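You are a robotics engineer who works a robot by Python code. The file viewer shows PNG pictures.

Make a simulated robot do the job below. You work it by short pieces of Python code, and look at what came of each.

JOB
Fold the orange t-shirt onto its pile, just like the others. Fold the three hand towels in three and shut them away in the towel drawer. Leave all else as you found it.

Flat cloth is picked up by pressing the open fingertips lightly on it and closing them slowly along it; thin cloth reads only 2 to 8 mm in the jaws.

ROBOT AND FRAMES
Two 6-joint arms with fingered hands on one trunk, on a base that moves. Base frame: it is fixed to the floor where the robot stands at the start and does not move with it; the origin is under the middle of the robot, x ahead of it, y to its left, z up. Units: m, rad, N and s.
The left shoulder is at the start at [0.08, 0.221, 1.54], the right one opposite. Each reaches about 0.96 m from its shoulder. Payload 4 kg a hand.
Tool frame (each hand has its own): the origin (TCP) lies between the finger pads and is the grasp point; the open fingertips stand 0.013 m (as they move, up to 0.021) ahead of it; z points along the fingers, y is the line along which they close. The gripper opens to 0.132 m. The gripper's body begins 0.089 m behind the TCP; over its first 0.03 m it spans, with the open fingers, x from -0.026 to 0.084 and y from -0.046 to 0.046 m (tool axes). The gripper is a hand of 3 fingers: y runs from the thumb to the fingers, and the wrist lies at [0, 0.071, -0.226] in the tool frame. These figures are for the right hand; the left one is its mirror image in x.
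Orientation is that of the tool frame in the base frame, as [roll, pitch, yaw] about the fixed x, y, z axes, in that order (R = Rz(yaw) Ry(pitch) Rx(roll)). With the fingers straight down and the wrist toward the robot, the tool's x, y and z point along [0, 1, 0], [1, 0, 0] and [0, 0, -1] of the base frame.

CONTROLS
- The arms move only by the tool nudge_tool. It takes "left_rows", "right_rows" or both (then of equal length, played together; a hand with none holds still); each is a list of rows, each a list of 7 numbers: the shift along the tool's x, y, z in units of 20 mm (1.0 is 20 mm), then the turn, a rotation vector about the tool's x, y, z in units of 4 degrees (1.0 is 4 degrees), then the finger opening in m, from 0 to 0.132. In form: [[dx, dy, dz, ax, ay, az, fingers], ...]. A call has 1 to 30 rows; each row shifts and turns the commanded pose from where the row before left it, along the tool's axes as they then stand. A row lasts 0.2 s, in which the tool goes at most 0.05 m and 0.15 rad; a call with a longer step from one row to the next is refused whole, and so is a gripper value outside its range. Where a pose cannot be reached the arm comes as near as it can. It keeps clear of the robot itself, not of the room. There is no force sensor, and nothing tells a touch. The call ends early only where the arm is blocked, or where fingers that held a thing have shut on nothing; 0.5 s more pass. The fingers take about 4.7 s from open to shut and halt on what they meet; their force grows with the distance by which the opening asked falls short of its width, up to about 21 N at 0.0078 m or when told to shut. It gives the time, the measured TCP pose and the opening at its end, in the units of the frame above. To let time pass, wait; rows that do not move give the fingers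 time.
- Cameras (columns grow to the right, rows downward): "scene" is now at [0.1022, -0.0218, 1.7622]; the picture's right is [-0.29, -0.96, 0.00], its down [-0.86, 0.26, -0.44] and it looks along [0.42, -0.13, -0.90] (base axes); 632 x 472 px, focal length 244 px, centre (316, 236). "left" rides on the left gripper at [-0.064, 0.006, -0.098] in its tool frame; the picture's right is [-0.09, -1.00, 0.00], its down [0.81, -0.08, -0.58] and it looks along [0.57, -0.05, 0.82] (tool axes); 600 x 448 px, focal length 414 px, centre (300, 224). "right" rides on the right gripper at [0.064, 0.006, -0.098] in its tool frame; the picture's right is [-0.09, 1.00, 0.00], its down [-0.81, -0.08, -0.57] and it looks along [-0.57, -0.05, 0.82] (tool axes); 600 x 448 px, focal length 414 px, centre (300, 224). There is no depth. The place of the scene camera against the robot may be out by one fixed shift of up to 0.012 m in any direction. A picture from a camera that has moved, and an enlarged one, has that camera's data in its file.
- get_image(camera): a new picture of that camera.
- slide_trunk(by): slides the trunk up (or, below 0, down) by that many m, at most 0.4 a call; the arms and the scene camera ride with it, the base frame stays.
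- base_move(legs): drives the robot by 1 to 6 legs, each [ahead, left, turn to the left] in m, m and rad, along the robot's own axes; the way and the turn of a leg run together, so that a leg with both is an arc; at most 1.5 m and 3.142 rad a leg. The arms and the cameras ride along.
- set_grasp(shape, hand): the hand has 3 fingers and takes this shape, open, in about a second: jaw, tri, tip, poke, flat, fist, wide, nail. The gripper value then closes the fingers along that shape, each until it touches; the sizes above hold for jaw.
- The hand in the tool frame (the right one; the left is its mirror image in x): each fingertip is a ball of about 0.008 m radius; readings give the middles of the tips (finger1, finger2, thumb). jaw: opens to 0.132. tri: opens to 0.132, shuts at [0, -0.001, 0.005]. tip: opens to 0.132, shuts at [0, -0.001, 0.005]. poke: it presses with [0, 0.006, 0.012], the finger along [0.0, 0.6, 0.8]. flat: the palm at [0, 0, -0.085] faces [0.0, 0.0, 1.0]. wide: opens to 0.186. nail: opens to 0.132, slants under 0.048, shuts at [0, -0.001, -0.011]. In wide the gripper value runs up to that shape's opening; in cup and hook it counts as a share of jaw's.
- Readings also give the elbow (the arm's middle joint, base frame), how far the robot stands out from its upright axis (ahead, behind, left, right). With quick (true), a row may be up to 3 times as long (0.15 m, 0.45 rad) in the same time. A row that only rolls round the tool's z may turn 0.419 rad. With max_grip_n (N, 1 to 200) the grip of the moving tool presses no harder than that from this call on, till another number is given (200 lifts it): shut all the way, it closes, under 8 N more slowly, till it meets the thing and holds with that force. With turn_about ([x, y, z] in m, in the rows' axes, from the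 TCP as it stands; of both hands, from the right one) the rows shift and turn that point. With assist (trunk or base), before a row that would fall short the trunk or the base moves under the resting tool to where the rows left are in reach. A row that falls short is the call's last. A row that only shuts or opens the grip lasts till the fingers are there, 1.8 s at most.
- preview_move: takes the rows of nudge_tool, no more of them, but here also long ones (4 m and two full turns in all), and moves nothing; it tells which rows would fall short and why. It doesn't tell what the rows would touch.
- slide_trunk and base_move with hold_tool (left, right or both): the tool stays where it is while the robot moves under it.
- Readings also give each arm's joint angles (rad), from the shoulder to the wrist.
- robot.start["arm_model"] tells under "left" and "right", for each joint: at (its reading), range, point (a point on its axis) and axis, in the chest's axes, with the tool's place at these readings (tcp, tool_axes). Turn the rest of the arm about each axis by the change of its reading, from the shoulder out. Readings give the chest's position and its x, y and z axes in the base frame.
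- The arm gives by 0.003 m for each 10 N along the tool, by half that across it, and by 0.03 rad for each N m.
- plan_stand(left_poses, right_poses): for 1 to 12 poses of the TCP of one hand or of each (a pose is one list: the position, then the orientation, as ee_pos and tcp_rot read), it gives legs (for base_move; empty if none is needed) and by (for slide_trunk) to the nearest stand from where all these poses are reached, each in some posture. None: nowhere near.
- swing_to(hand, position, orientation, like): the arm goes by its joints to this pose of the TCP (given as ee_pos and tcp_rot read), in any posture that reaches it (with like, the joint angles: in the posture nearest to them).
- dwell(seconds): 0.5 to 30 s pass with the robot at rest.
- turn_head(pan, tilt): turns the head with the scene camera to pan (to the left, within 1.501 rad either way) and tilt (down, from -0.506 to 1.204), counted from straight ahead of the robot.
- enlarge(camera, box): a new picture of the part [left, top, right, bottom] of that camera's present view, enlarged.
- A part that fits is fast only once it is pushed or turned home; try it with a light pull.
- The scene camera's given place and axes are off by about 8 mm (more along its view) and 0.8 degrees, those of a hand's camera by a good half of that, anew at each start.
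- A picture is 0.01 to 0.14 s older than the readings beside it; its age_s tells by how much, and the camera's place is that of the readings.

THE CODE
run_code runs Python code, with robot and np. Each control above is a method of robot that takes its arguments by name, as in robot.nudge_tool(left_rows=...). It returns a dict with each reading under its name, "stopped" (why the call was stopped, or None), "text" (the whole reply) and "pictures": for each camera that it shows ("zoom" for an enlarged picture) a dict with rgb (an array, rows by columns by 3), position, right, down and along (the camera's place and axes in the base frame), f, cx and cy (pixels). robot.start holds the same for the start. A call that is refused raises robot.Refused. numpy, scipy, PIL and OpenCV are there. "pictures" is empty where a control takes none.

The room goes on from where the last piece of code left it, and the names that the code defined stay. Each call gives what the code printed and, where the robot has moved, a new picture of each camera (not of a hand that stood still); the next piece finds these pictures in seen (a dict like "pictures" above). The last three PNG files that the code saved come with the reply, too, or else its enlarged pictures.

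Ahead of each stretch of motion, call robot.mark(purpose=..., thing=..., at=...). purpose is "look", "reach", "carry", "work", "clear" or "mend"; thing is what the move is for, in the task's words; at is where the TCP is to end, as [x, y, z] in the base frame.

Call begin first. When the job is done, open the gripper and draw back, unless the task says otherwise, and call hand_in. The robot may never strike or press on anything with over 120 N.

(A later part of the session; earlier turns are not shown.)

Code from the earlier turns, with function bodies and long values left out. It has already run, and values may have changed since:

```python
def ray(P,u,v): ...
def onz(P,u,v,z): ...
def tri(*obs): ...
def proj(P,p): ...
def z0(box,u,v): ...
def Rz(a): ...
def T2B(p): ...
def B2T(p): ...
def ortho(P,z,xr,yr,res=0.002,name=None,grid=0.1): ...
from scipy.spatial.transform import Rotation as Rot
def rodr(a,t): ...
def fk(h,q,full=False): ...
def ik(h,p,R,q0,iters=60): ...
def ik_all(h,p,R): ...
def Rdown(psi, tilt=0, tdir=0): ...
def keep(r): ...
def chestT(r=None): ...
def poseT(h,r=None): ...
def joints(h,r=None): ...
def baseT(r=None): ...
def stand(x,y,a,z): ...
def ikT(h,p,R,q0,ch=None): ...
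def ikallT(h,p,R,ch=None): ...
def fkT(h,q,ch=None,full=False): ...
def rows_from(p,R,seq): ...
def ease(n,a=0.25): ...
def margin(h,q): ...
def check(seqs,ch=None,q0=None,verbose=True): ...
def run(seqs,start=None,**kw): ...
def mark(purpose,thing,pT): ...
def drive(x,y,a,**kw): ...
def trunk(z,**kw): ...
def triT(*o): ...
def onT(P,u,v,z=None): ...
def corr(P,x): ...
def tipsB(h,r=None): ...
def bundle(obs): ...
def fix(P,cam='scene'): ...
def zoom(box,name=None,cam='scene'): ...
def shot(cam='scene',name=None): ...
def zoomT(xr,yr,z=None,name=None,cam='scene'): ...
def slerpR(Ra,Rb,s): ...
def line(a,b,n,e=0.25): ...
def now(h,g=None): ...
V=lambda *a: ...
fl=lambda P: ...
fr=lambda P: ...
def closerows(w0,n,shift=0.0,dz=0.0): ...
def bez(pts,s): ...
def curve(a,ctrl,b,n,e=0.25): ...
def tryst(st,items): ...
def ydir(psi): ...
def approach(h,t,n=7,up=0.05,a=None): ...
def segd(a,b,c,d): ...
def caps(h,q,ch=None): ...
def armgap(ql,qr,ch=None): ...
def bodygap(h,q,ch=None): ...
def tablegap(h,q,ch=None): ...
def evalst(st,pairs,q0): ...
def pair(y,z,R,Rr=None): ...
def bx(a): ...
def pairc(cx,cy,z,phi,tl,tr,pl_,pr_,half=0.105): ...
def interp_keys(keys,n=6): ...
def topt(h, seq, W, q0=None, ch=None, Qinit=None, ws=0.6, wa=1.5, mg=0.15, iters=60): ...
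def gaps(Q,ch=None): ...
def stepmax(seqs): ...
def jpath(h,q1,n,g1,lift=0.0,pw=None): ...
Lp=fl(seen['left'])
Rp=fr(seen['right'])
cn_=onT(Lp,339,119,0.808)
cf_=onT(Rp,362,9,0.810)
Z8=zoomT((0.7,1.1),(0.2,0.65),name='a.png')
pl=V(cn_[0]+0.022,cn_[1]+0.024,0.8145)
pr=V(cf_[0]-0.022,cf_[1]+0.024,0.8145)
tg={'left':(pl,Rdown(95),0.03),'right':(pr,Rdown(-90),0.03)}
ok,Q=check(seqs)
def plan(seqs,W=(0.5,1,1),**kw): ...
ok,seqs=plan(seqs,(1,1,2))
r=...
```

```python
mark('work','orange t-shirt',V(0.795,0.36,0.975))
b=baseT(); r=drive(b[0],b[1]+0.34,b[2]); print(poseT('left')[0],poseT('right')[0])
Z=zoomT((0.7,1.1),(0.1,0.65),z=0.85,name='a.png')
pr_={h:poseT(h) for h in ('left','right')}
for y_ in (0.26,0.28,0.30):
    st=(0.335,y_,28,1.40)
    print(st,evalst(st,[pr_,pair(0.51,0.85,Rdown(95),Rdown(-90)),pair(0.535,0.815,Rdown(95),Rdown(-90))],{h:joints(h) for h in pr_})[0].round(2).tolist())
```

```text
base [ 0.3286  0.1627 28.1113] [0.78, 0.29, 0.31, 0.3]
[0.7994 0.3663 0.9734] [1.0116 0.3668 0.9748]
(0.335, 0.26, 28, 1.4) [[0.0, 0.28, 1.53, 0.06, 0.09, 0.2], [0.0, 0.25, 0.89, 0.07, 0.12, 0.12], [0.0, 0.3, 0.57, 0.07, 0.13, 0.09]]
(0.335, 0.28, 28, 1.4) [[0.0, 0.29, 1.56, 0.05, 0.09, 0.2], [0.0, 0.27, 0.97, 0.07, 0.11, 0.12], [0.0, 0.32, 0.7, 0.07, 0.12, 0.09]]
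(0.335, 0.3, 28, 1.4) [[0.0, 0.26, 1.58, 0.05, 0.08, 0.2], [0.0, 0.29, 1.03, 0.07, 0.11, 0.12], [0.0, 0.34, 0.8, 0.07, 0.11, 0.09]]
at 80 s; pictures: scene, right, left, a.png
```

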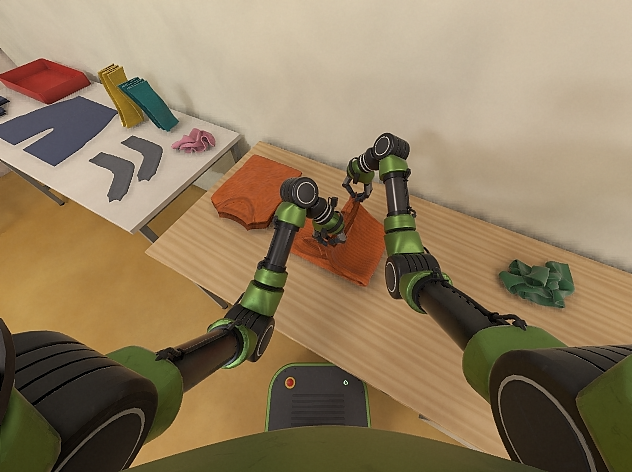

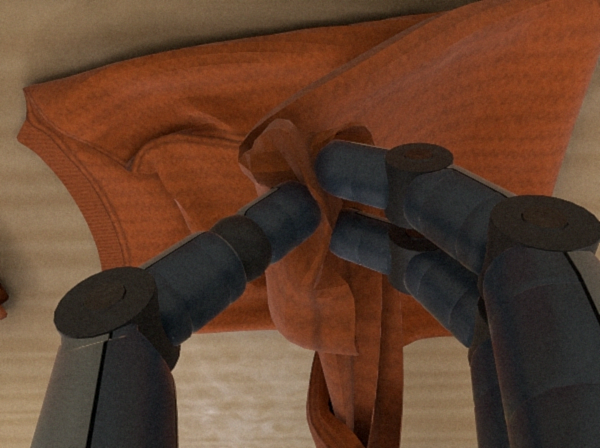

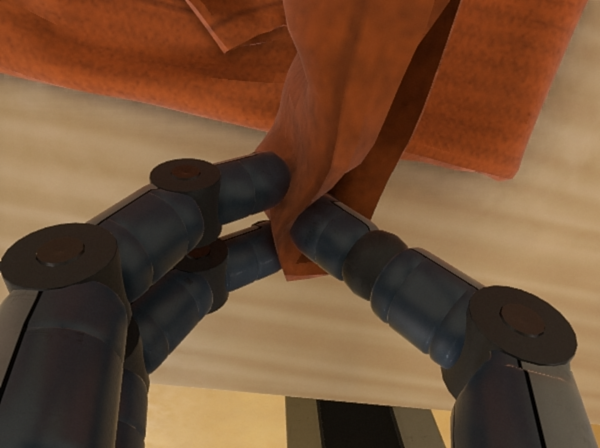

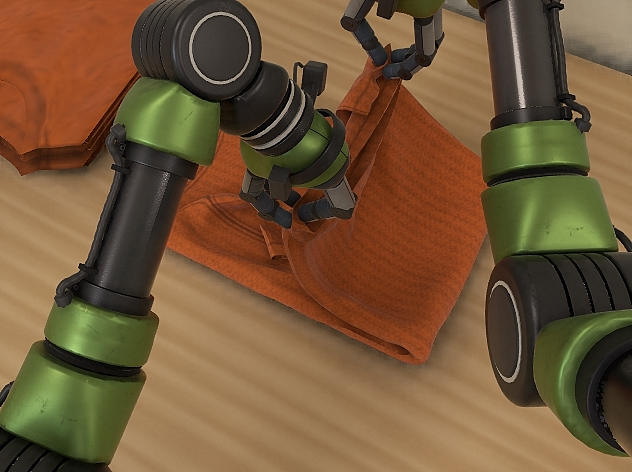

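```python
print('fold now',onT(Z,420,364,0.81),onT(fl(seen['left']),515,178,0.82))
mark('work','orange t-shirt',V(0.795,0.49,0.85))
r=drive(0.335,0.30,28,hold_tool='both')
seqs={}
for h,x_,R_ in (('left',0.797,Rdown(95,8,-90)),('right',1.007,Rdown(-90))):
    a=now(h,0); seqs[h]=curve(a,[V(x_,0.46,0.93)],(V(x_,0.485,0.85),R_,0),8)
ok,seqs=plan(seqs,(1,1,2))
if ok and not r['stopped']:
    r=run(seqs)
    Z=zoomT((0.7,1.1),(0.12,0.65),z=0.83,name='a.png'); _=ortho(Z,0.815,(0.7,1.1),(0.12,0.65),0.0008,'b.png',grid=0.05)
```

```text
fold now [0.7799 0.2053 0.81  ] [0.7824 0.1969 0.82  ]
base [ 0.335   0.2955 27.653 ] [0.71, 0.29, 0.32, 0.37]
left pe 0.0000 maxdev [1. 0. 0.] enddev [-0.1 -0.3  0.1]
right pe 0.0001 maxdev [0. 1. 0.] enddev [-0.2  0.4  0.1]
left n 8 ikerr 0.0000 maxstep 0.07 margins [1.23 1.43 0.79 2.02 0.27 0.96] min|j6| 1.70
right n 8 ikerr 0.0000 maxstep 0.08 margins [1.7  1.62 1.01 2.2  0.29 0.9 ] min|j6| 1.30
{'arm': 0.053, 'body': 0.087, 'table': 0.118} step [0.0268 0.0242]
left at [0.7969 0.4853 0.8504] err mm [-0.1  0.3  0.4] rot 0.008 w 0.0106 t 85.6
right at [1.0067 0.4856 0.8505] err mm [-0.3  0.6  0.5] rot 0.005 w 0.0116 t 85.6
at 86 s; pictures: scene, right, left, a.png, b.png
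```

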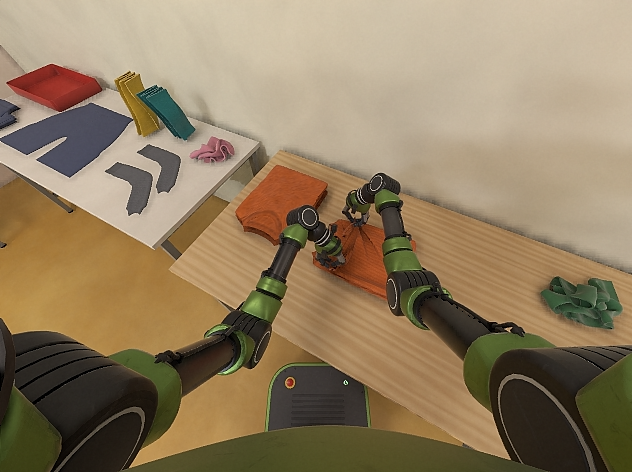

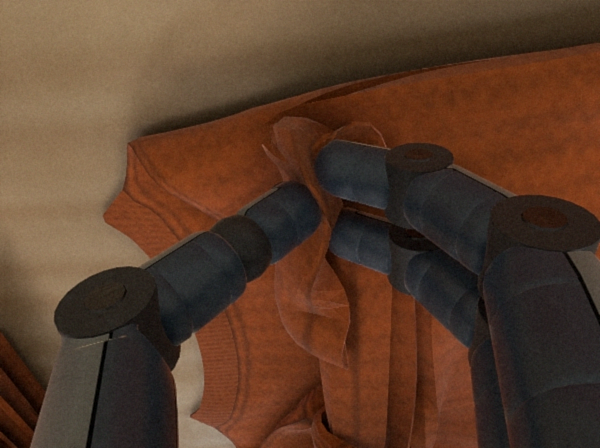

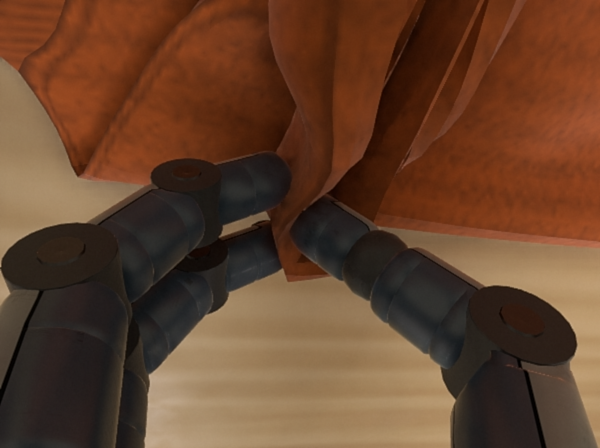

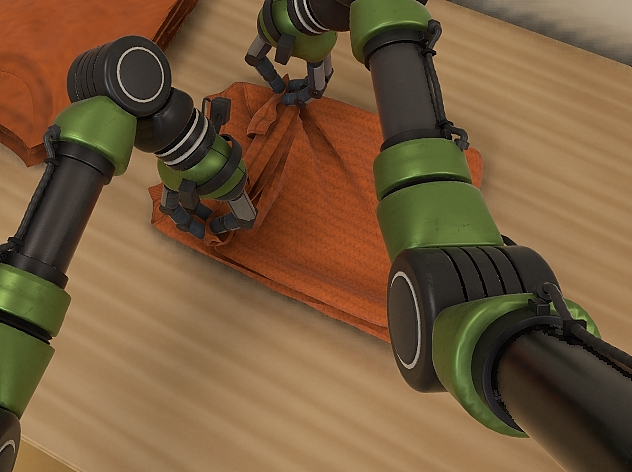

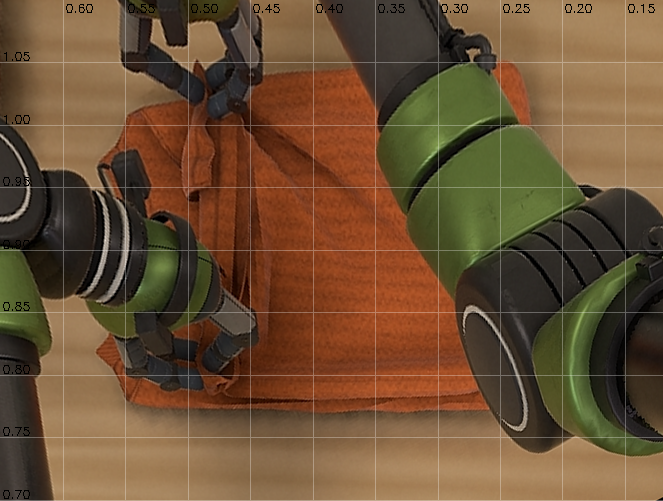

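```python
seqs={}
for h,x_,R_ in (('left',0.797,Rdown(95)),('right',1.005,Rdown(-90))):
    a=now(h,0); b=(V(x_,0.497,0.84),a[1],0.0); c=(V(x_,0.50,0.848),a[1],0.05); d=(V(x_,0.52,0.90),R_,0.055)
    seqs[h]=line(a,b,2)+line((b[0],b[1],0.012),c,7,0.01)+line(c,d,4)
ok,Q=check(seqs)
if ok:
    mark('work','orange t-shirt',V(0.797,0.497,0.84)); r=run(seqs)
    Z=zoomT((0.7,1.1),(0.3,0.65),z=0.83,name='a.png')
```

```text
left n 13 ikerr 0.0000 maxstep 0.05 margins [1.51 1.44 0.99 2.02 0.17 1.24] min|j6| 1.69
right n 13 ikerr 0.0000 maxstep 0.04 margins [1.79 1.57 1.02 2.24 0.65 0.89] min|j6| 1.25
left at [0.7974 0.5201 0.8994] err mm [ 0.4  0.1 -0.6] rot 0.008 w 0.0542 t 89.3
right at [1.0049 0.5196 0.8994] err mm [-0.1 -0.4 -0.6] rot 0.004 w 0.0544 t 89.3
at 89 s; pictures: scene, right, left, a.png
```

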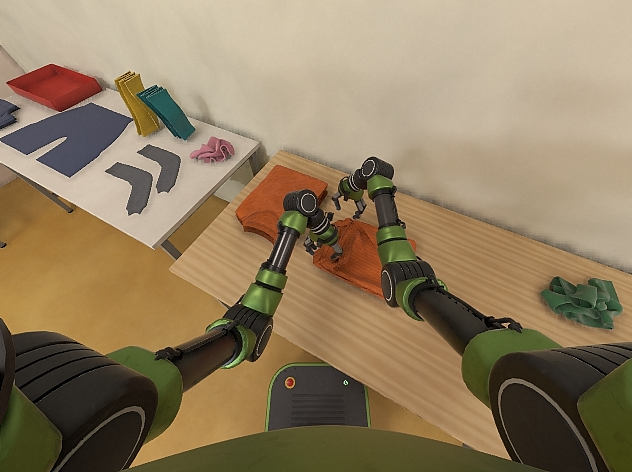

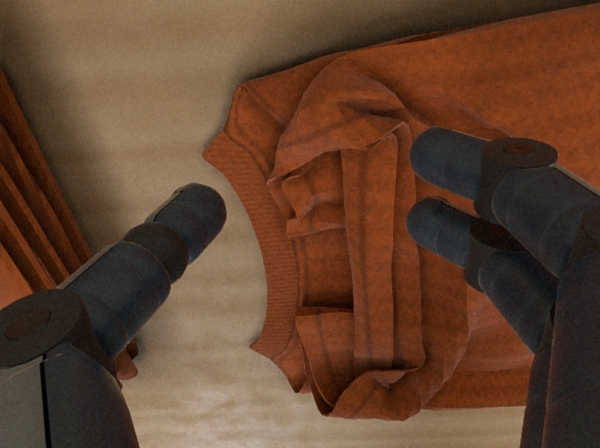

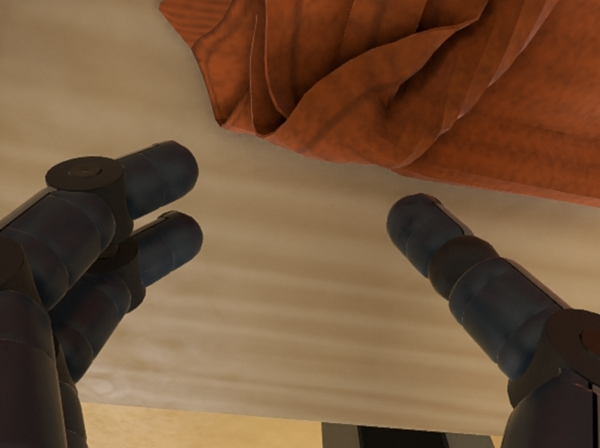

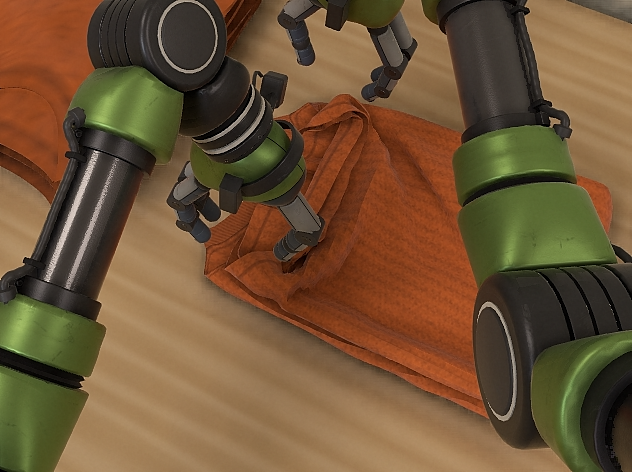

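```python
Lp=fl(seen['left']);Rp=fr(seen['right'])
Za=zoomT((0.76,1.04),(0.40,0.58),z=0.83,name='a.png')
Zb=zoom([180,30,520,430],'b.png','right')
_=ortho(Rp,0.835,(0.72,1.08),(0.3,0.65),0.0005,'c.png',grid=0.05)
```

```text
at 89 s; pictures: a.png, b.png, c.png
```

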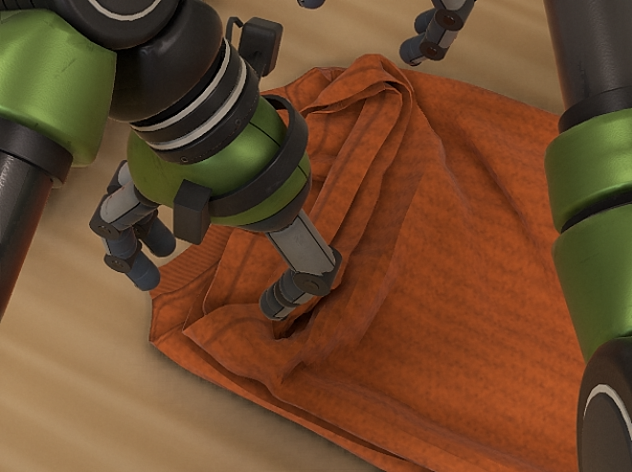

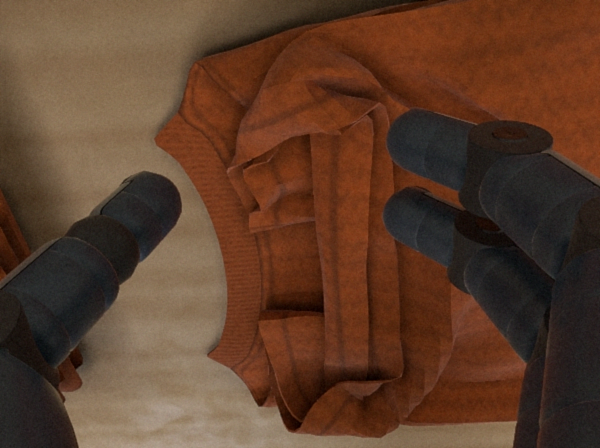

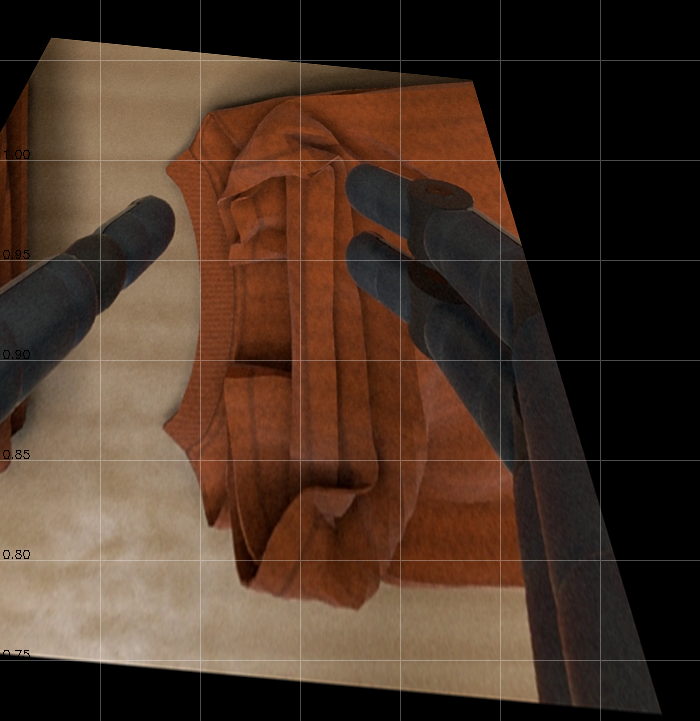

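```python
print('far cuff corner',triT((Zb,386,107),(Za,411,90)))
print('far hem fold',triT((Zb,313,28),(Za,368,54)))
print('near hem fold',triT((Zb,290,431),(Za,184,332),(Lp,262,135)))
print('near cuff corner',triT((Zb,404,377),(Lp,478,20)))
print('near shoulder',triT((Zb,259,405),(Za,150,343),(Lp,222,127)))
print('far shoulder',triT((Zb,193,64),(Za,316,67)))
print('near pleat',triT((Zb,385,436),(Za,283,388),(Lp,392,168)))
print('arc',triT((Zb,452,340),(Za,385,290)))
```

```text
far cuff corner (array([1.0021, 0.4792, 0.8389]), array([0.0003, 0.0003]))
far hem fold (array([1.027 , 0.5104, 0.8263]), array([0.0069, 0.0069]))
near hem fold (array([0.7898, 0.5305, 0.8322]), array([0.0034, 0.0023, 0.0044]))
near cuff corner (array([0.8528, 0.4653, 0.8454]), array([0.0011, 0.0011]))
near shoulder (array([0.7828, 0.5505, 0.8098]), array([0.0016, 0.0016, 0.0026]))
far shoulder (array([1.015 , 0.5502, 0.8051]), array([0.0023, 0.0023]))
near pleat (array([0.7834, 0.4685, 0.8327]), array([0.005 , 0.0049, 0.0063]))
arc (array([0.8655, 0.4372, 0.8339]), array([0.0001, 0.0001]))
at 89 s; pictures: none, as the robot has not moved
```

```python
R_=Rdown(-90); s0=V(0.915,0.448,0.842); s1=V(0.915,0.565,0.838)
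a=now('right'); b=(s0,R_,0.016); c=(s1,R_,0.016); d=(V(0.99,0.535,0.90),R_,0.04)
sr=curve(a,[s0+V(0.01,-0.005,0.055)],b,7)+line(b,c,7,0.15)+curve(c,[s1+V(0,0,0.06)],d,5)
a=now('left'); b=(V(0.745,0.525,0.90),a[1],0.055); c=(V(0.785,0.525,0.90),a[1],0.055)
sl=line(a,b,5)+[b]*10+line(b,c,4)
seqs={'left':sl,'right':sr}
ok,Q=check(seqs); g=gaps(Q); print(g,stepmax(seqs))
if ok and g['arm']>0.015:
    mark('mend','orange t-shirt',s1); r=run(seqs)
    Za=zoomT((0.76,1.04),(0.36,0.6),z=0.83,name='a.png')
```

```text
left n 19 ikerr 0.0000 maxstep 0.05 margins [1.51 1.34 0.81 2.12 0.11 1.22] min|j6| 1.85
right n 19 ikerr 0.0000 maxstep 0.11 margins [1.63 1.39 1.03 2.26 0.55 0.76] min|j6| 1.20
{'arm': 0.035, 'body': 0.089, 'table': 0.108} [0.0281 0.0007]
left at [0.7853 0.524  0.9004] err mm [ 0.3 -1.   0.4] rot 0.000 w 0.0542 t 93.7
right at [0.9897 0.5344 0.9003] err mm [-0.3 -0.6  0.3] rot 0.006 w 0.04 t 93.7
at 94 s; pictures: scene, right, left, a.png
```

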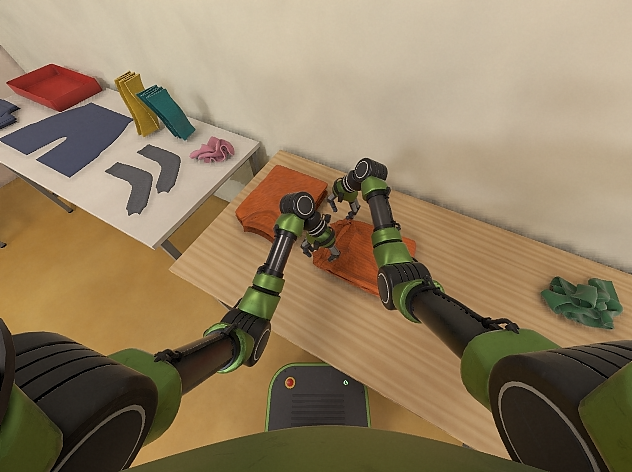

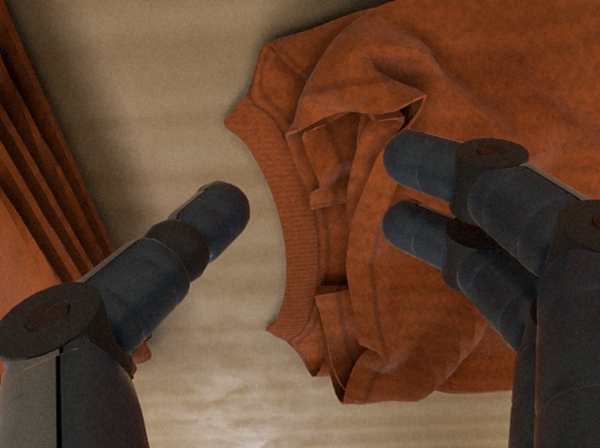

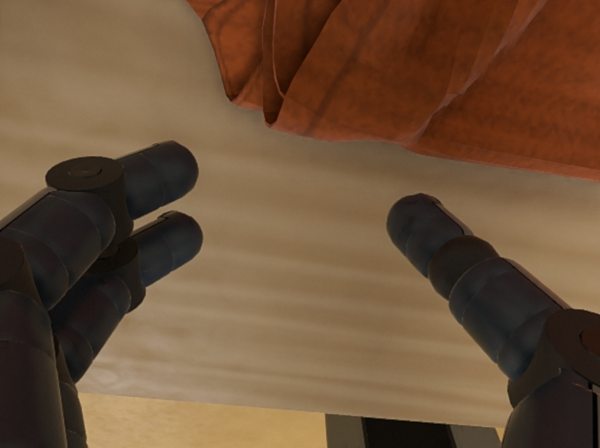

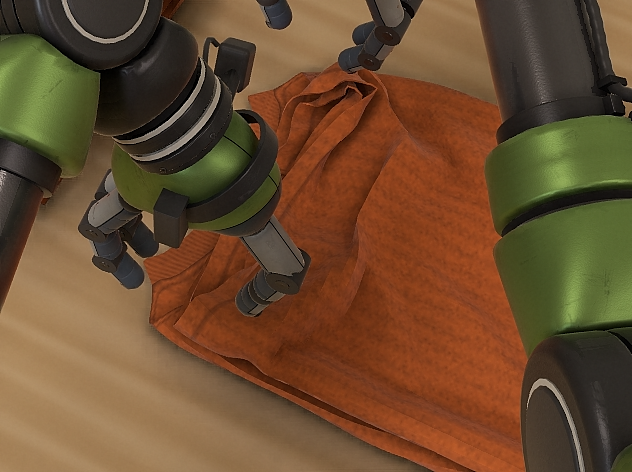

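```python
s0=V(0.988,0.452,0.838); s1=V(0.990,0.555,0.833)
a=now('right'); b=(s0,R_,0.016); c=(s1,R_,0.016); d=(V(1.0,0.53,0.885),R_,0.04)
seqs={'right':curve(a,[s0+V(0.0,-0.005,0.055)],b,6)+line(b,c,7,0.15)+curve(c,[s1+V(0,0,0.04)],d,4)}
ok,Q=check(seqs); g=gaps(Q); print(g,stepmax(seqs))
if ok and g['arm']>0.015:
    mark('mend','orange t-shirt',s1); r=run(seqs)
    Za=zoomT((0.76,1.04),(0.36,0.6),z=0.83,name='a.png'); Rp=shot('right'); _=ortho(Rp,0.815,(0.72,1.08),(0.3,0.65),0.0005,'c.png',grid=0.05)
```

```text
right n 17 ikerr 0.0000 maxstep 0.07 margins [1.73 1.54 0.85 2.23 0.59 0.85] min|j6| 1.14
{'arm': 0.065, 'body': 0.185, 'table': 0.103} [0.0235 0.0011]
right at [1.0001 0.5299 0.8846] err mm [ 0.1 -0.1 -0.4] rot 0.004 w 0.041 t 97.6
at 98 s; pictures: scene, right, a.png, c.png
```

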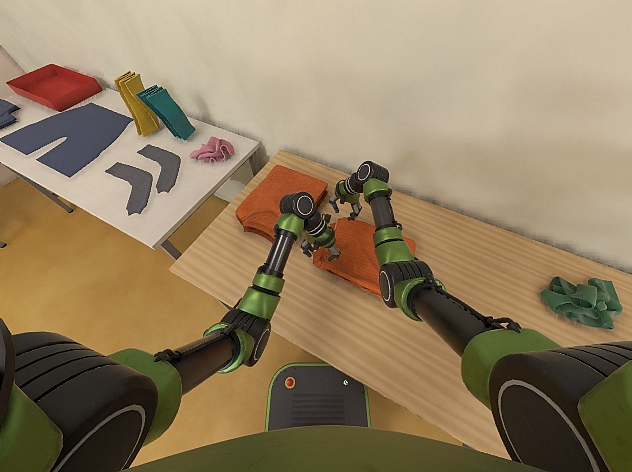

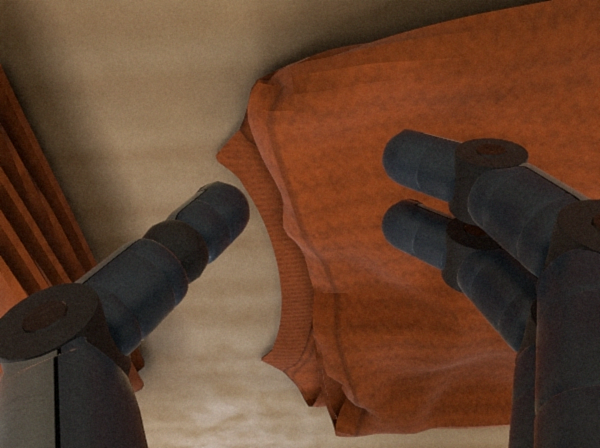

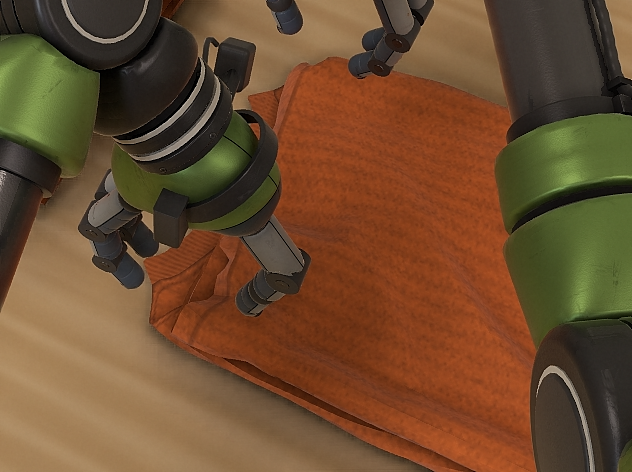

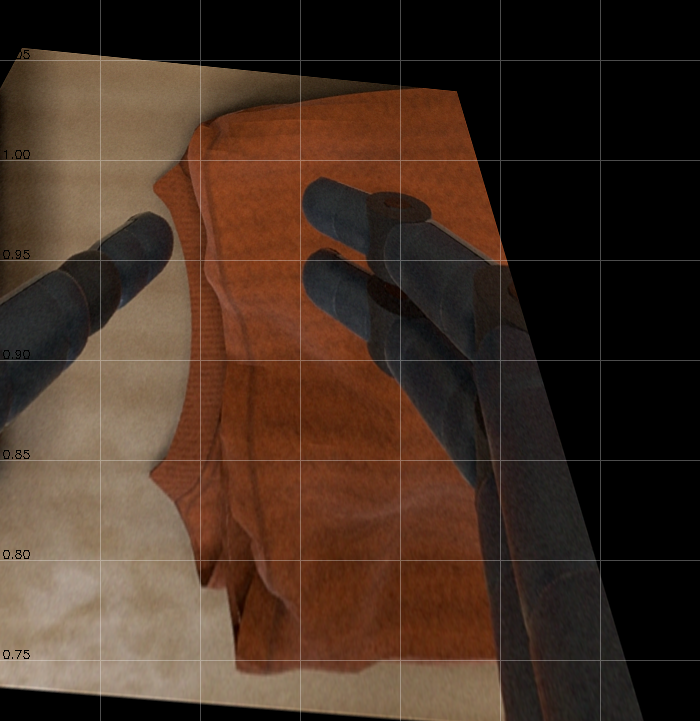

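```python
tg={'left':(V(0.802,0.518,0.8145),Rdown(92,3,-90),0.052),'right':(V(0.998,0.521,0.8145),Rdown(-88,2,-90),0.052)}
seqs={h:approach(h,tg[h],5,0.04) for h in tg}
ok,Q=check(seqs); print(gaps(Q))
if ok:
    mark('reach','orange t-shirt',tg['left'][0]); r=run(seqs)
    La=shot('left','a.png'); Ra=shot('right','b.png')
    mark('work','orange t-shirt',tg['left'][0])
    r=keep(robot.nudge_tool(left_rows=closerows(0.052,11,-0.016),right_rows=closerows(0.052,11,0.016)))
    for h in ('left','right'): print(poseT(h)[0],r[h+'_gripper_width'],r[h+'_fingertips'])
```

```text
left n 7 ikerr 0.0000 maxstep 0.07 margins [1.52 1.45 0.99 2.11 0.17 1.27] min|j6| 1.69
right n 7 ikerr 0.0000 maxstep 0.06 margins [1.77 1.55 0.83 2.25 0.71 0.91] min|j6| 1.17
{'arm': 0.059, 'body': 0.115, 'table': 0.084}
left at [0.8019 0.5181 0.8179] err mm [-0.1  0.1  3.4] rot 0.015 w 0.052 t 99.6
right at [0.9989 0.5224 0.8201] err mm [0.9 1.4 5.6] rot 0.007 w 0.0524 t 99.6
[0.8026 0.5026 0.8171] 0.0158 [[-0.012, 0.0131, 0.0034], [0.0121, 0.0131, 0.0044], [-0.0002, -0.0096, 0.0009]]
[0.9989 0.5072 0.8187] 0.016 [[0.0115, 0.0098, 0.0026], [-0.0124, 0.0097, 0.0025], [0.0003, -0.0103, 0.0006]]
at 103 s; pictures: scene, right, left, a.png, b.png
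```

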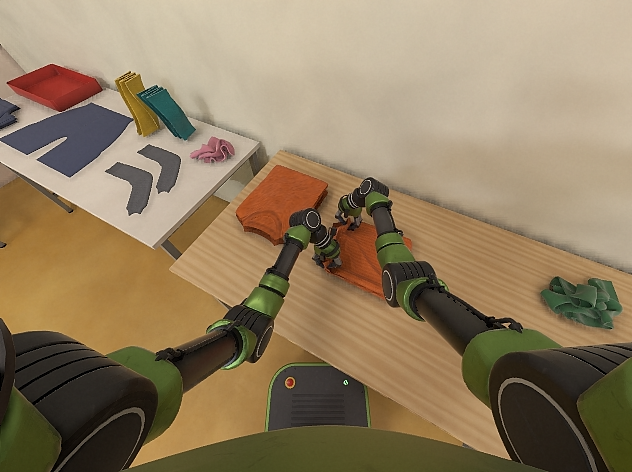

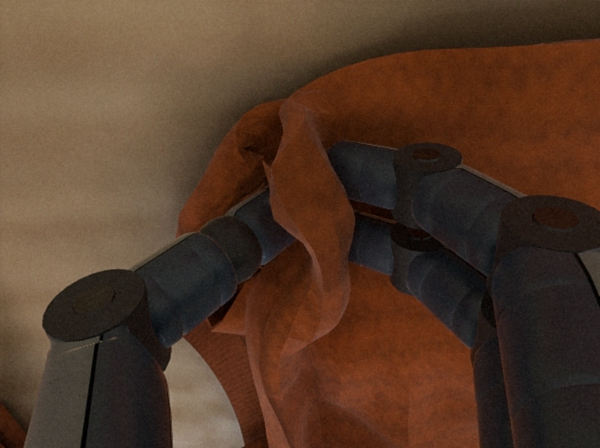

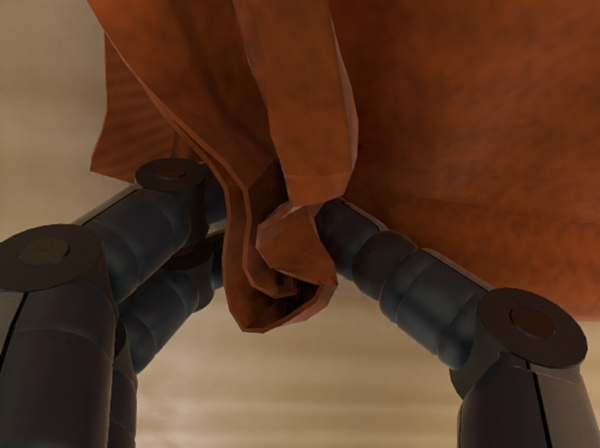

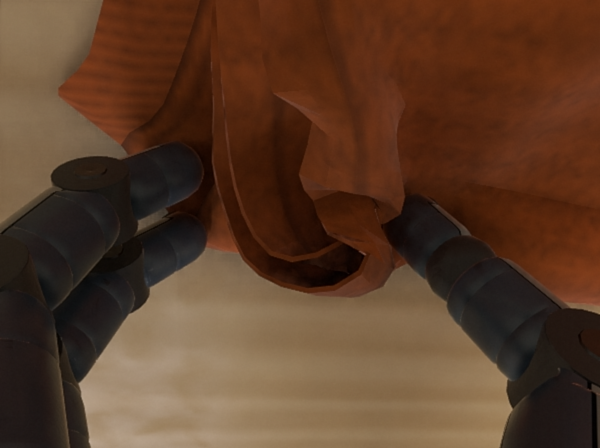

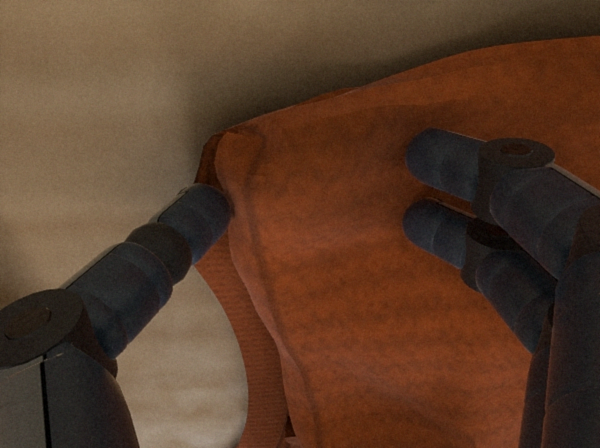

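```python
seqs={}
for h in ('left','right'):
    a=now(h,0); seqs[h]=line(a,(a[0]+V(0,-0.005,0.085),a[1],0),5)
ok,seqs=plan(seqs,(1,1,2))
if ok:
    mark('carry','orange t-shirt',seqs['left'][-1][0]); r=run(seqs)
    Za=zoomT((0.74,1.06),(0.2,0.62),z=0.85,name='a.png')
```

```text
left pe 0.0001 maxdev [0. 0. 0.] enddev [ 0.1 -0.  -0. ]
right pe 0.0001 maxdev [0. 1. 0.] enddev [ 0.  -0.2 -0. ]
left n 5 ikerr 0.0000 maxstep 0.05 margins [1.48 1.47 1.02 2.08 0.17 1.26] min|j6| 1.69
right n 5 ikerr 0.0000 maxstep 0.06 margins [1.8  1.59 0.94 2.26 0.57 0.91] min|j6| 1.24
{'arm': 0.059, 'body': 0.116, 'table': 0.098} step [0.0208 0.0117]
left at [0.8025 0.4964 0.8995] err mm [-0.1 -1.2 -2.6] rot 0.002 w 0.0152 t 104.1
right at [0.9994 0.5    0.9004] err mm [ 0.5 -2.2 -3.3] rot 0.007 w 0.014 t 104.1
at 104 s; pictures: scene, right, left, a.png
```

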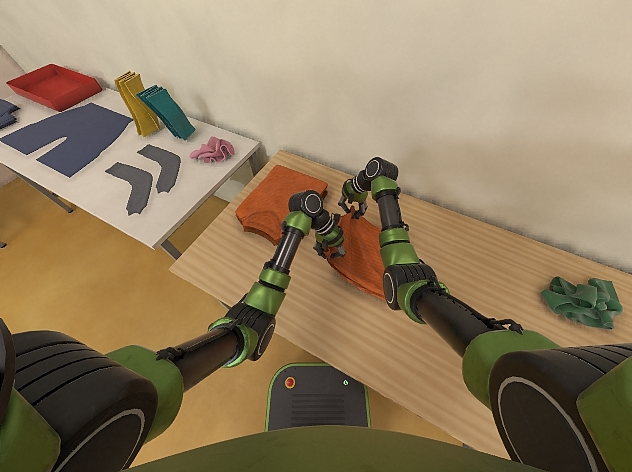

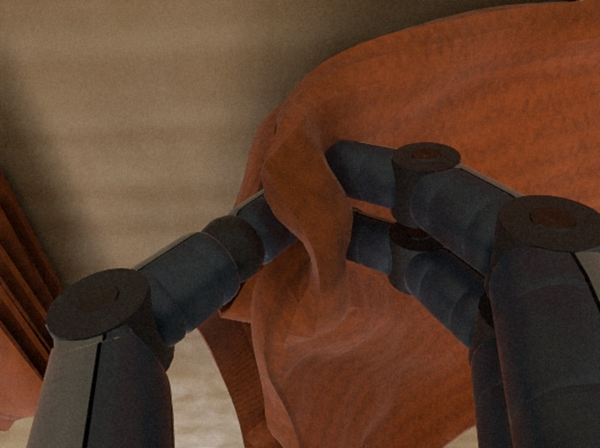

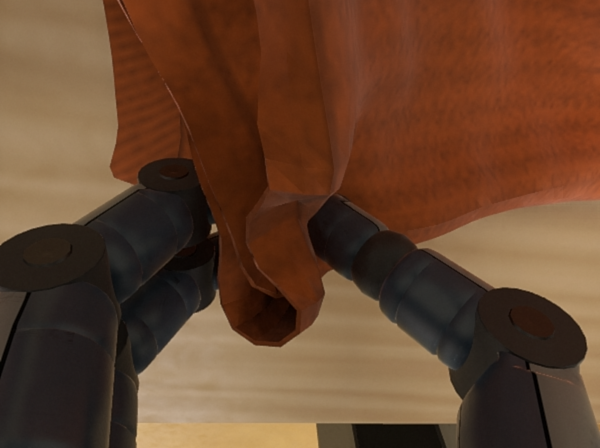

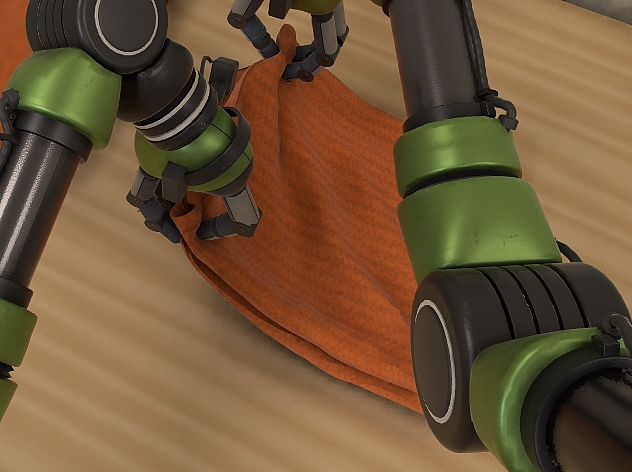

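```python
from scipy.interpolate import PchipInterpolator
def keypath(keys,n,e=0.15):
    K=np.array(keys,float); d=np.r_[0,np.cumsum(np.linalg.norm(np.diff(K[:,:3],axis=0),axis=1)+np.abs(np.diff(K[:,3]))*0.002)]
    return PchipInterpolator(d/d[-1],K)(ease(n,e))
HS=0.099
keys=[(0.901,0.498,0.90,0,0,0,92,-88),(0.90,0.44,1.03,-20,25,20,72,-105),(0.93,0.45,1.15,-52,50,45,40,-135),(1.04,0.58,1.18,-82,62,62,10,-162)]
ps=[pairc(*k,half=HS) for k in keypath(keys,22)]
seqs={h:[(*p[h],0) for p in ps] for h in ('left','right')}
ok,seqs=plan(seqs,(0.35,0.7,0.7))
_,Q=check(seqs,verbose=False)
# check the follow-up from the next stand
st=(0.35,0.60,20,1.40); ch=stand(*st)
k2=[(1.13,0.795,1.17,-90,62,62,3,-172),(1.0,0.795,1.05,-90,58,58,3,-172),(0.855,0.795,0.885,-90,50,50,3,-172)]
ps2=[pairc(*k,half=HS) for k in keypath(k2,14)]; Q2={}
for h in seqs:
    print(h,'rides to',fkT(h,Q[h][-1],ch)[0],Q[h][-1].round(2))
    o,Q2[h],dev,pe=topt(h,[(*p[h],0) for p in ps2],V(0.35,0.7,0.7),Q[h][-1],ch); print(h,pe,np.abs(dev).max(0).round(0),dev[-1].round(0),Q2[h][-1].round(2))
print(gaps(Q2,ch),ok)
```

```text
left pe 0.0000 maxdev [31. 19.  8.] enddev [-3.7  0.3 -0.2]
right pe 0.0000 maxdev [12. 11. 13.] enddev [ 11.9 -10.8 -13.4]
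left n 22 ikerr 0.0000 maxstep 0.15 margins [0.99 1.36 0.48 2.19 0.15 1.23] min|j6| 1.83
right n 22 ikerr 0.0000 maxstep 0.11 margins [1.64 1.21 0.24 2.08 0.5  0.15] min|j6| 0.25
{'arm': 0.064, 'body': 0.042, 'table': 0.16} step [0.0338 0.1715]
left rides to [1.0858 0.8855 1.1855] [-0.26  0.72  1.56  0.06 -1.84 -0.03]
left 0.0003887110644194565 [6. 1. 0.] [ 3.  0. -0.] [-0.19  0.04  1.83  0.06 -1.74 -0.11]
right rides to [1.0871 0.6875 1.1854] [-0.12  0.17  1.98 -0.02 -0.25  2.85]
right 0.0003275095933936736 [25. 11. 14.] [14. -4. -1.] [-0.76 -0.25  1.62  1.16  1.02  1.87]
{'arm': 0.074, 'body': 0.034, 'table': 0.063} False
at 104 s; pictures: none, as the robot has not moved
```

```python
ps=[pairc(*k,half=HS) for k in keypath(keys,27)]
seqs={h:[(*p[h],0) for p in ps] for h in ('left','right')}
ok,seqs=plan(seqs,(0.35,0.7,0.7))
if ok:
    mark('carry','orange t-shirt',seqs['left'][-1][0]); r=run(seqs)
    print(joints('left'),joints('right'))
    Za=zoomT((0.85,1.15),(0.4,0.8),z=1.05,name='a.png')
```

```text
left pe 0.0000 maxdev [32. 19.  8.] enddev [-2.8  0.  -0.1]
right pe 0.0000 maxdev [13. 11. 13.] enddev [ 13.2 -10.7 -13. ]
left n 27 ikerr 0.0000 maxstep 0.14 margins [0.98 1.36 0.49 2.16 0.15 1.22] min|j6| 1.84
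right n 27 ikerr 0.0000 maxstep 0.09 margins [1.64 1.2  0.24 2.07 0.49 0.15] min|j6| 0.21
{'arm': 0.063, 'body': 0.041, 'table': 0.159} step [0.0284 0.1544]
at 104 s; pictures: none, as the robot has not moved
```

```python
def resample(seqs,dmax=0.046,amax=0.135):
    hs=list(seqs); prev={h:now(h,seqs[h][0][2]) for h in hs}; out={h:[] for h in hs}
    for i in range(len(seqs[hs[0]])):
        k=1
        for h in hs:
            a,b=prev[h],seqs[h][i]; k=max(k,int(np.ceil(np.linalg.norm(b[0]-a[0])/dmax)),int(np.ceil(Rot.from_matrix(a[1].T@b[1]).magnitude()/amax)))
        for h in hs:
            a,b=prev[h],seqs[h][i]
            out[h]+=[(a[0]+(b[0]-a[0])*j/k,slerpR(a[1],b[1],j/k),a[2]+(b[2]-a[2])*j/k) for j in range(1,k+1)]; prev[h]=b
    return out
def plan(seqs,W=(0.5,1,1),**kw):
    out={};Q={}
    for h in seqs:
        out[h],Q[h],dev,pe=topt(h,seqs[h],W[h] if isinstance(W,dict) else W,**kw); print(h,'pe %.4f'%pe,'maxdev',np.abs(dev).max(0).round(0),'enddev',dev[-1].round(1))
    out=resample(out)
    ok,Q=check(out); g=gaps(Q); sm=stepmax(out); print(g,'step',sm)
    ok=ok and sm[0]<0.05 and sm[1]<0.15 and g.get('arm',1)>0.015 and g['body']>0.005 and g['table']>0.01
    return ok,out
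seqs={h:[(*p[h],0) for p in ps] for h in ('left','right')}
ok,seqs=plan(seqs,(0.35,0.7,0.7),ws=0.8,wa=2.5)
if ok:
    mark('carry','orange t-shirt',seqs['left'][-1][0]); r=run(seqs)
    print(joints('left'),joints('right'))
    Za=zoomT((0.85,1.15),(0.4,0.8),z=1.05,name='a.png')
```

```text
left pe 0.0000 maxdev [30. 20.  8.] enddev [-4.1  0.5 -0.2]
right pe 0.0001 maxdev [11. 11. 14.] enddev [ 11.1 -10.9 -13.6]
left n 28 ikerr 0.0000 maxstep 0.12 margins [1.   1.36 0.48 2.17 0.15 1.24] min|j6| 1.82
right n 28 ikerr 0.0000 maxstep 0.09 margins [1.65 1.21 0.24 2.09 0.5  0.15] min|j6| 0.27
{'arm': 0.064, 'body': 0.042, 'table': 0.16} step [0.0284 0.1349]
left at [1.0263 0.6778 1.1803] err mm [ 0.  -0.2  0.3] rot 0.004 w 0.0146 t 110.4
right at [1.0514 0.4817 1.1802] err mm [-2.3 -0.3  0.2] rot 0.006 w 0.0128 t 110.4
[-0.264  0.716  1.583  0.051 -1.841 -0.019] [-0.127  0.162  2.005 -0.023 -0.269  2.847]
at 110 s; pictures: scene, right, left, a.png
```

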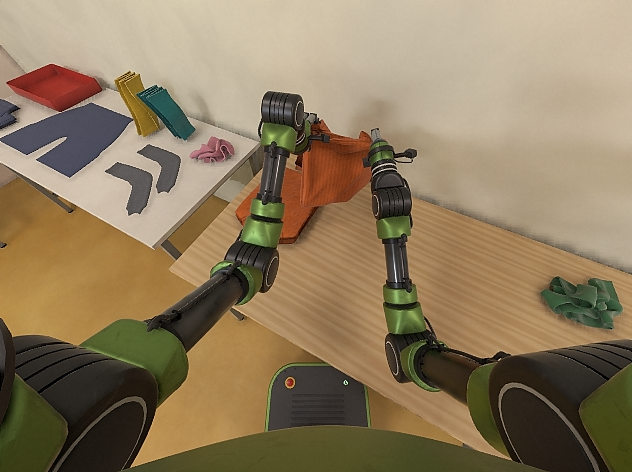

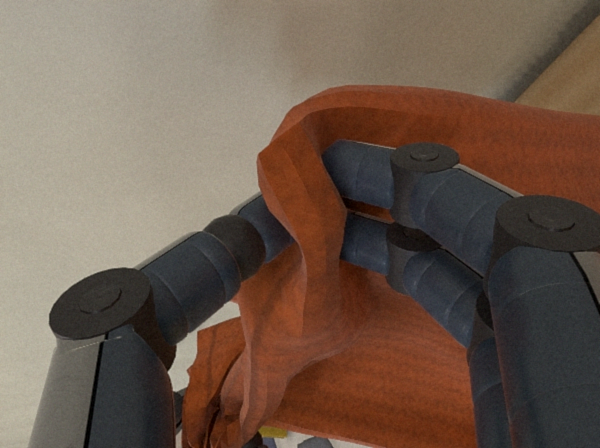

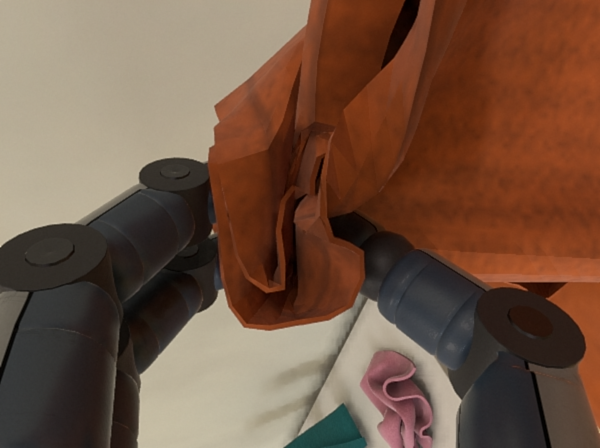

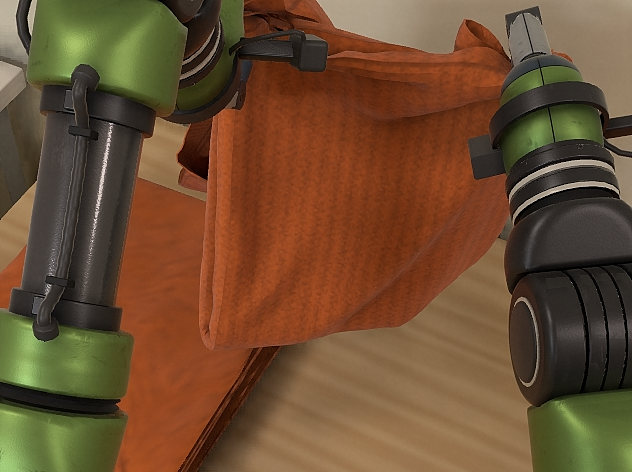

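```python
for z in (0.86,0.88,0.9,0.92): print(z,onT(Za,212,349,z),onT(Za,398,326,z))
Zb=zoom([285,110,345,210],'a.png')
Zc=zoom([120,260,420,448],'b.png','right')
print(onT(fl(seen['left']),590,266,0.9))
```

```text
0.86 [0.9666 0.6914 0.86  ] [1.0727 0.5484 0.86  ]
0.88 [0.9526 0.6825 0.88  ] [1.056  0.5433 0.88  ]
0.9 [0.9387 0.6737 0.9   ] [1.0393 0.5381 0.9   ]
0.92 [0.9247 0.6648 0.92  ] [1.0226 0.533  0.92  ]
[1.0416 0.7951 0.9   ]
at 112 s; pictures: a.png, b.png
```

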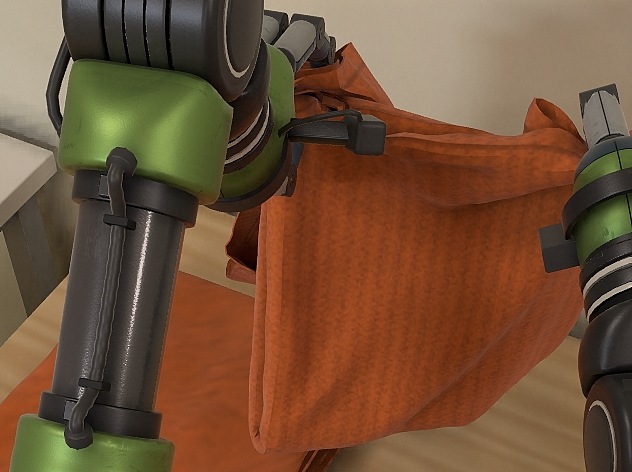

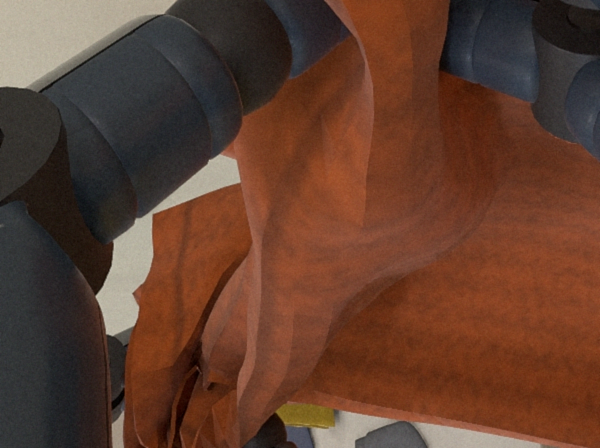

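```python
for z in (0.9,0.95,1.0,1.05,1.1,1.15): print(z,onT(Zb,228,255,z),onT(Zb,262,452,z),onT(Zb,265,205,z))
La=shot('left','a.png'); Ra=shot('right','b.png')
for n,P in (('L',La),('R',Ra)):
    print(n,B2T(P['position']),[np.round(proj(P,T2B(onT(Zb,228,255,z)))) for z in (0.9,0.95,1.0,1.05,1.1,1.15)],'corner',[np.round(proj(P,T2B(onT(Zb,262,452,z)))) for z in (0.82,0.86,0.9,0.95)])
Zc=zoom([296,135,322,175],'c.png')
```

```text
0.9 [1.136  0.8179 0.9   ] [0.9449 0.6751 0.9   ] [1.2132 0.8216 0.9   ]
0.95 [1.0876 0.7858 0.95  ] [0.9096 0.6529 0.95  ] [1.1595 0.7894 0.95  ]
1.0 [1.0392 0.7538 1.    ] [0.8743 0.6306 1.    ] [1.1059 0.7571 1.    ]
1.05 [0.9909 0.7218 1.05  ] [0.839  0.6084 1.05  ] [1.0522 0.7248 1.05  ]
1.1 [0.9425 0.6898 1.1   ] [0.8038 0.5861 1.1   ] [0.9985 0.6925 1.1   ]
1.15 [0.8941 0.6577 1.15  ] [0.7685 0.5639 1.15  ] [0.9449 0.6602 1.15  ]
L [0.9527 0.5952 1.2273] [array([494., 207.]), array([510., 226.]), array([536., 256.]), array([581., 310.]), array([687., 435.]), array([1200., 1039.])] corner [array([802., 206.]), array([862., 226.]), array([954., 255.]), array([1162.,  323.])]
R [0.9935 0.39   1.2303] [array([407., 292.]), array([400., 325.]), array([390., 369.]), array([376., 431.]), array([356., 525.]), array([322., 682.])] corner [array([573., 369.]), array([576., 404.]), array([580., 447.]), array([587., 520.])]
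at 112 s; pictures: a.png, b.png, c.png
```

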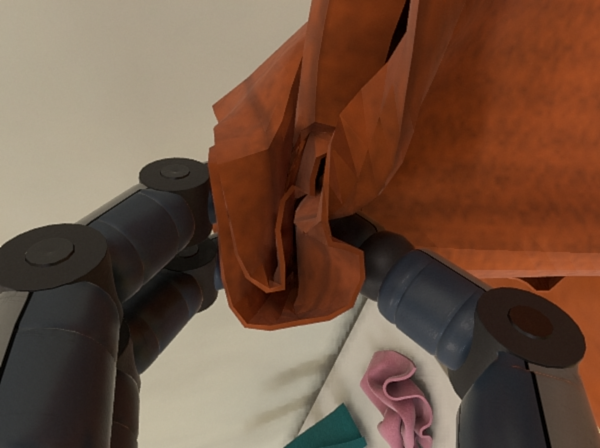

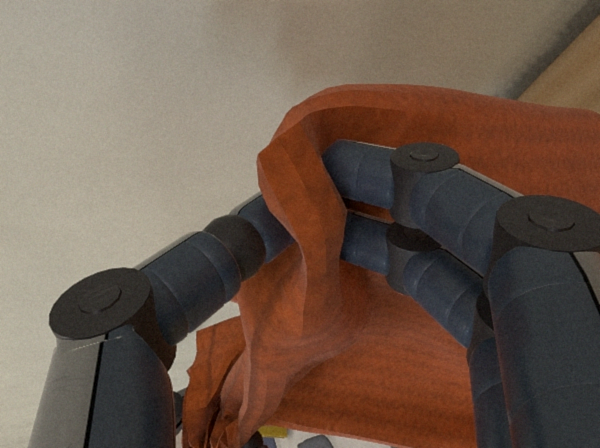

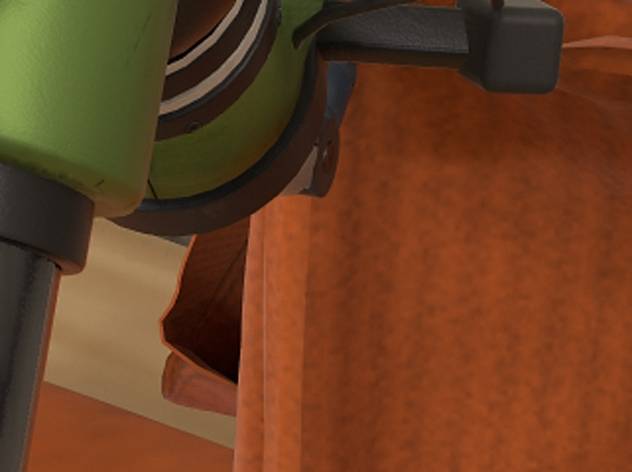

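```python
a=now('right',0)
seqs={'right':line(a,(a[0],Rdown(-150,0,8),0),9)}
ok,seqs=plan(seqs,(1,1,1))
if ok:
    mark('look','orange t-shirt',a[0]); r=run(seqs)
    Za=zoom([280,100,400,230],'a.png')
```

```text
right pe 0.0000 maxdev [ 5. 10. 17.] enddev [  1.7  10.3 -17.1]
right n 13 ikerr 0.0000 maxstep 0.20 margins [1.75 1.33 0.52 2.82 0.32 0.15] min|j6| 0.45
{'arm': 0.073, 'body': 0.11, 'table': 0.173} step [0.     0.1327]
right at [1.0519 0.4822 1.18  ] err mm [ 0.4  0.5 -0.2] rot 0.008 w 0.01 t 115.3
at 115 s; pictures: scene, right, a.png
```

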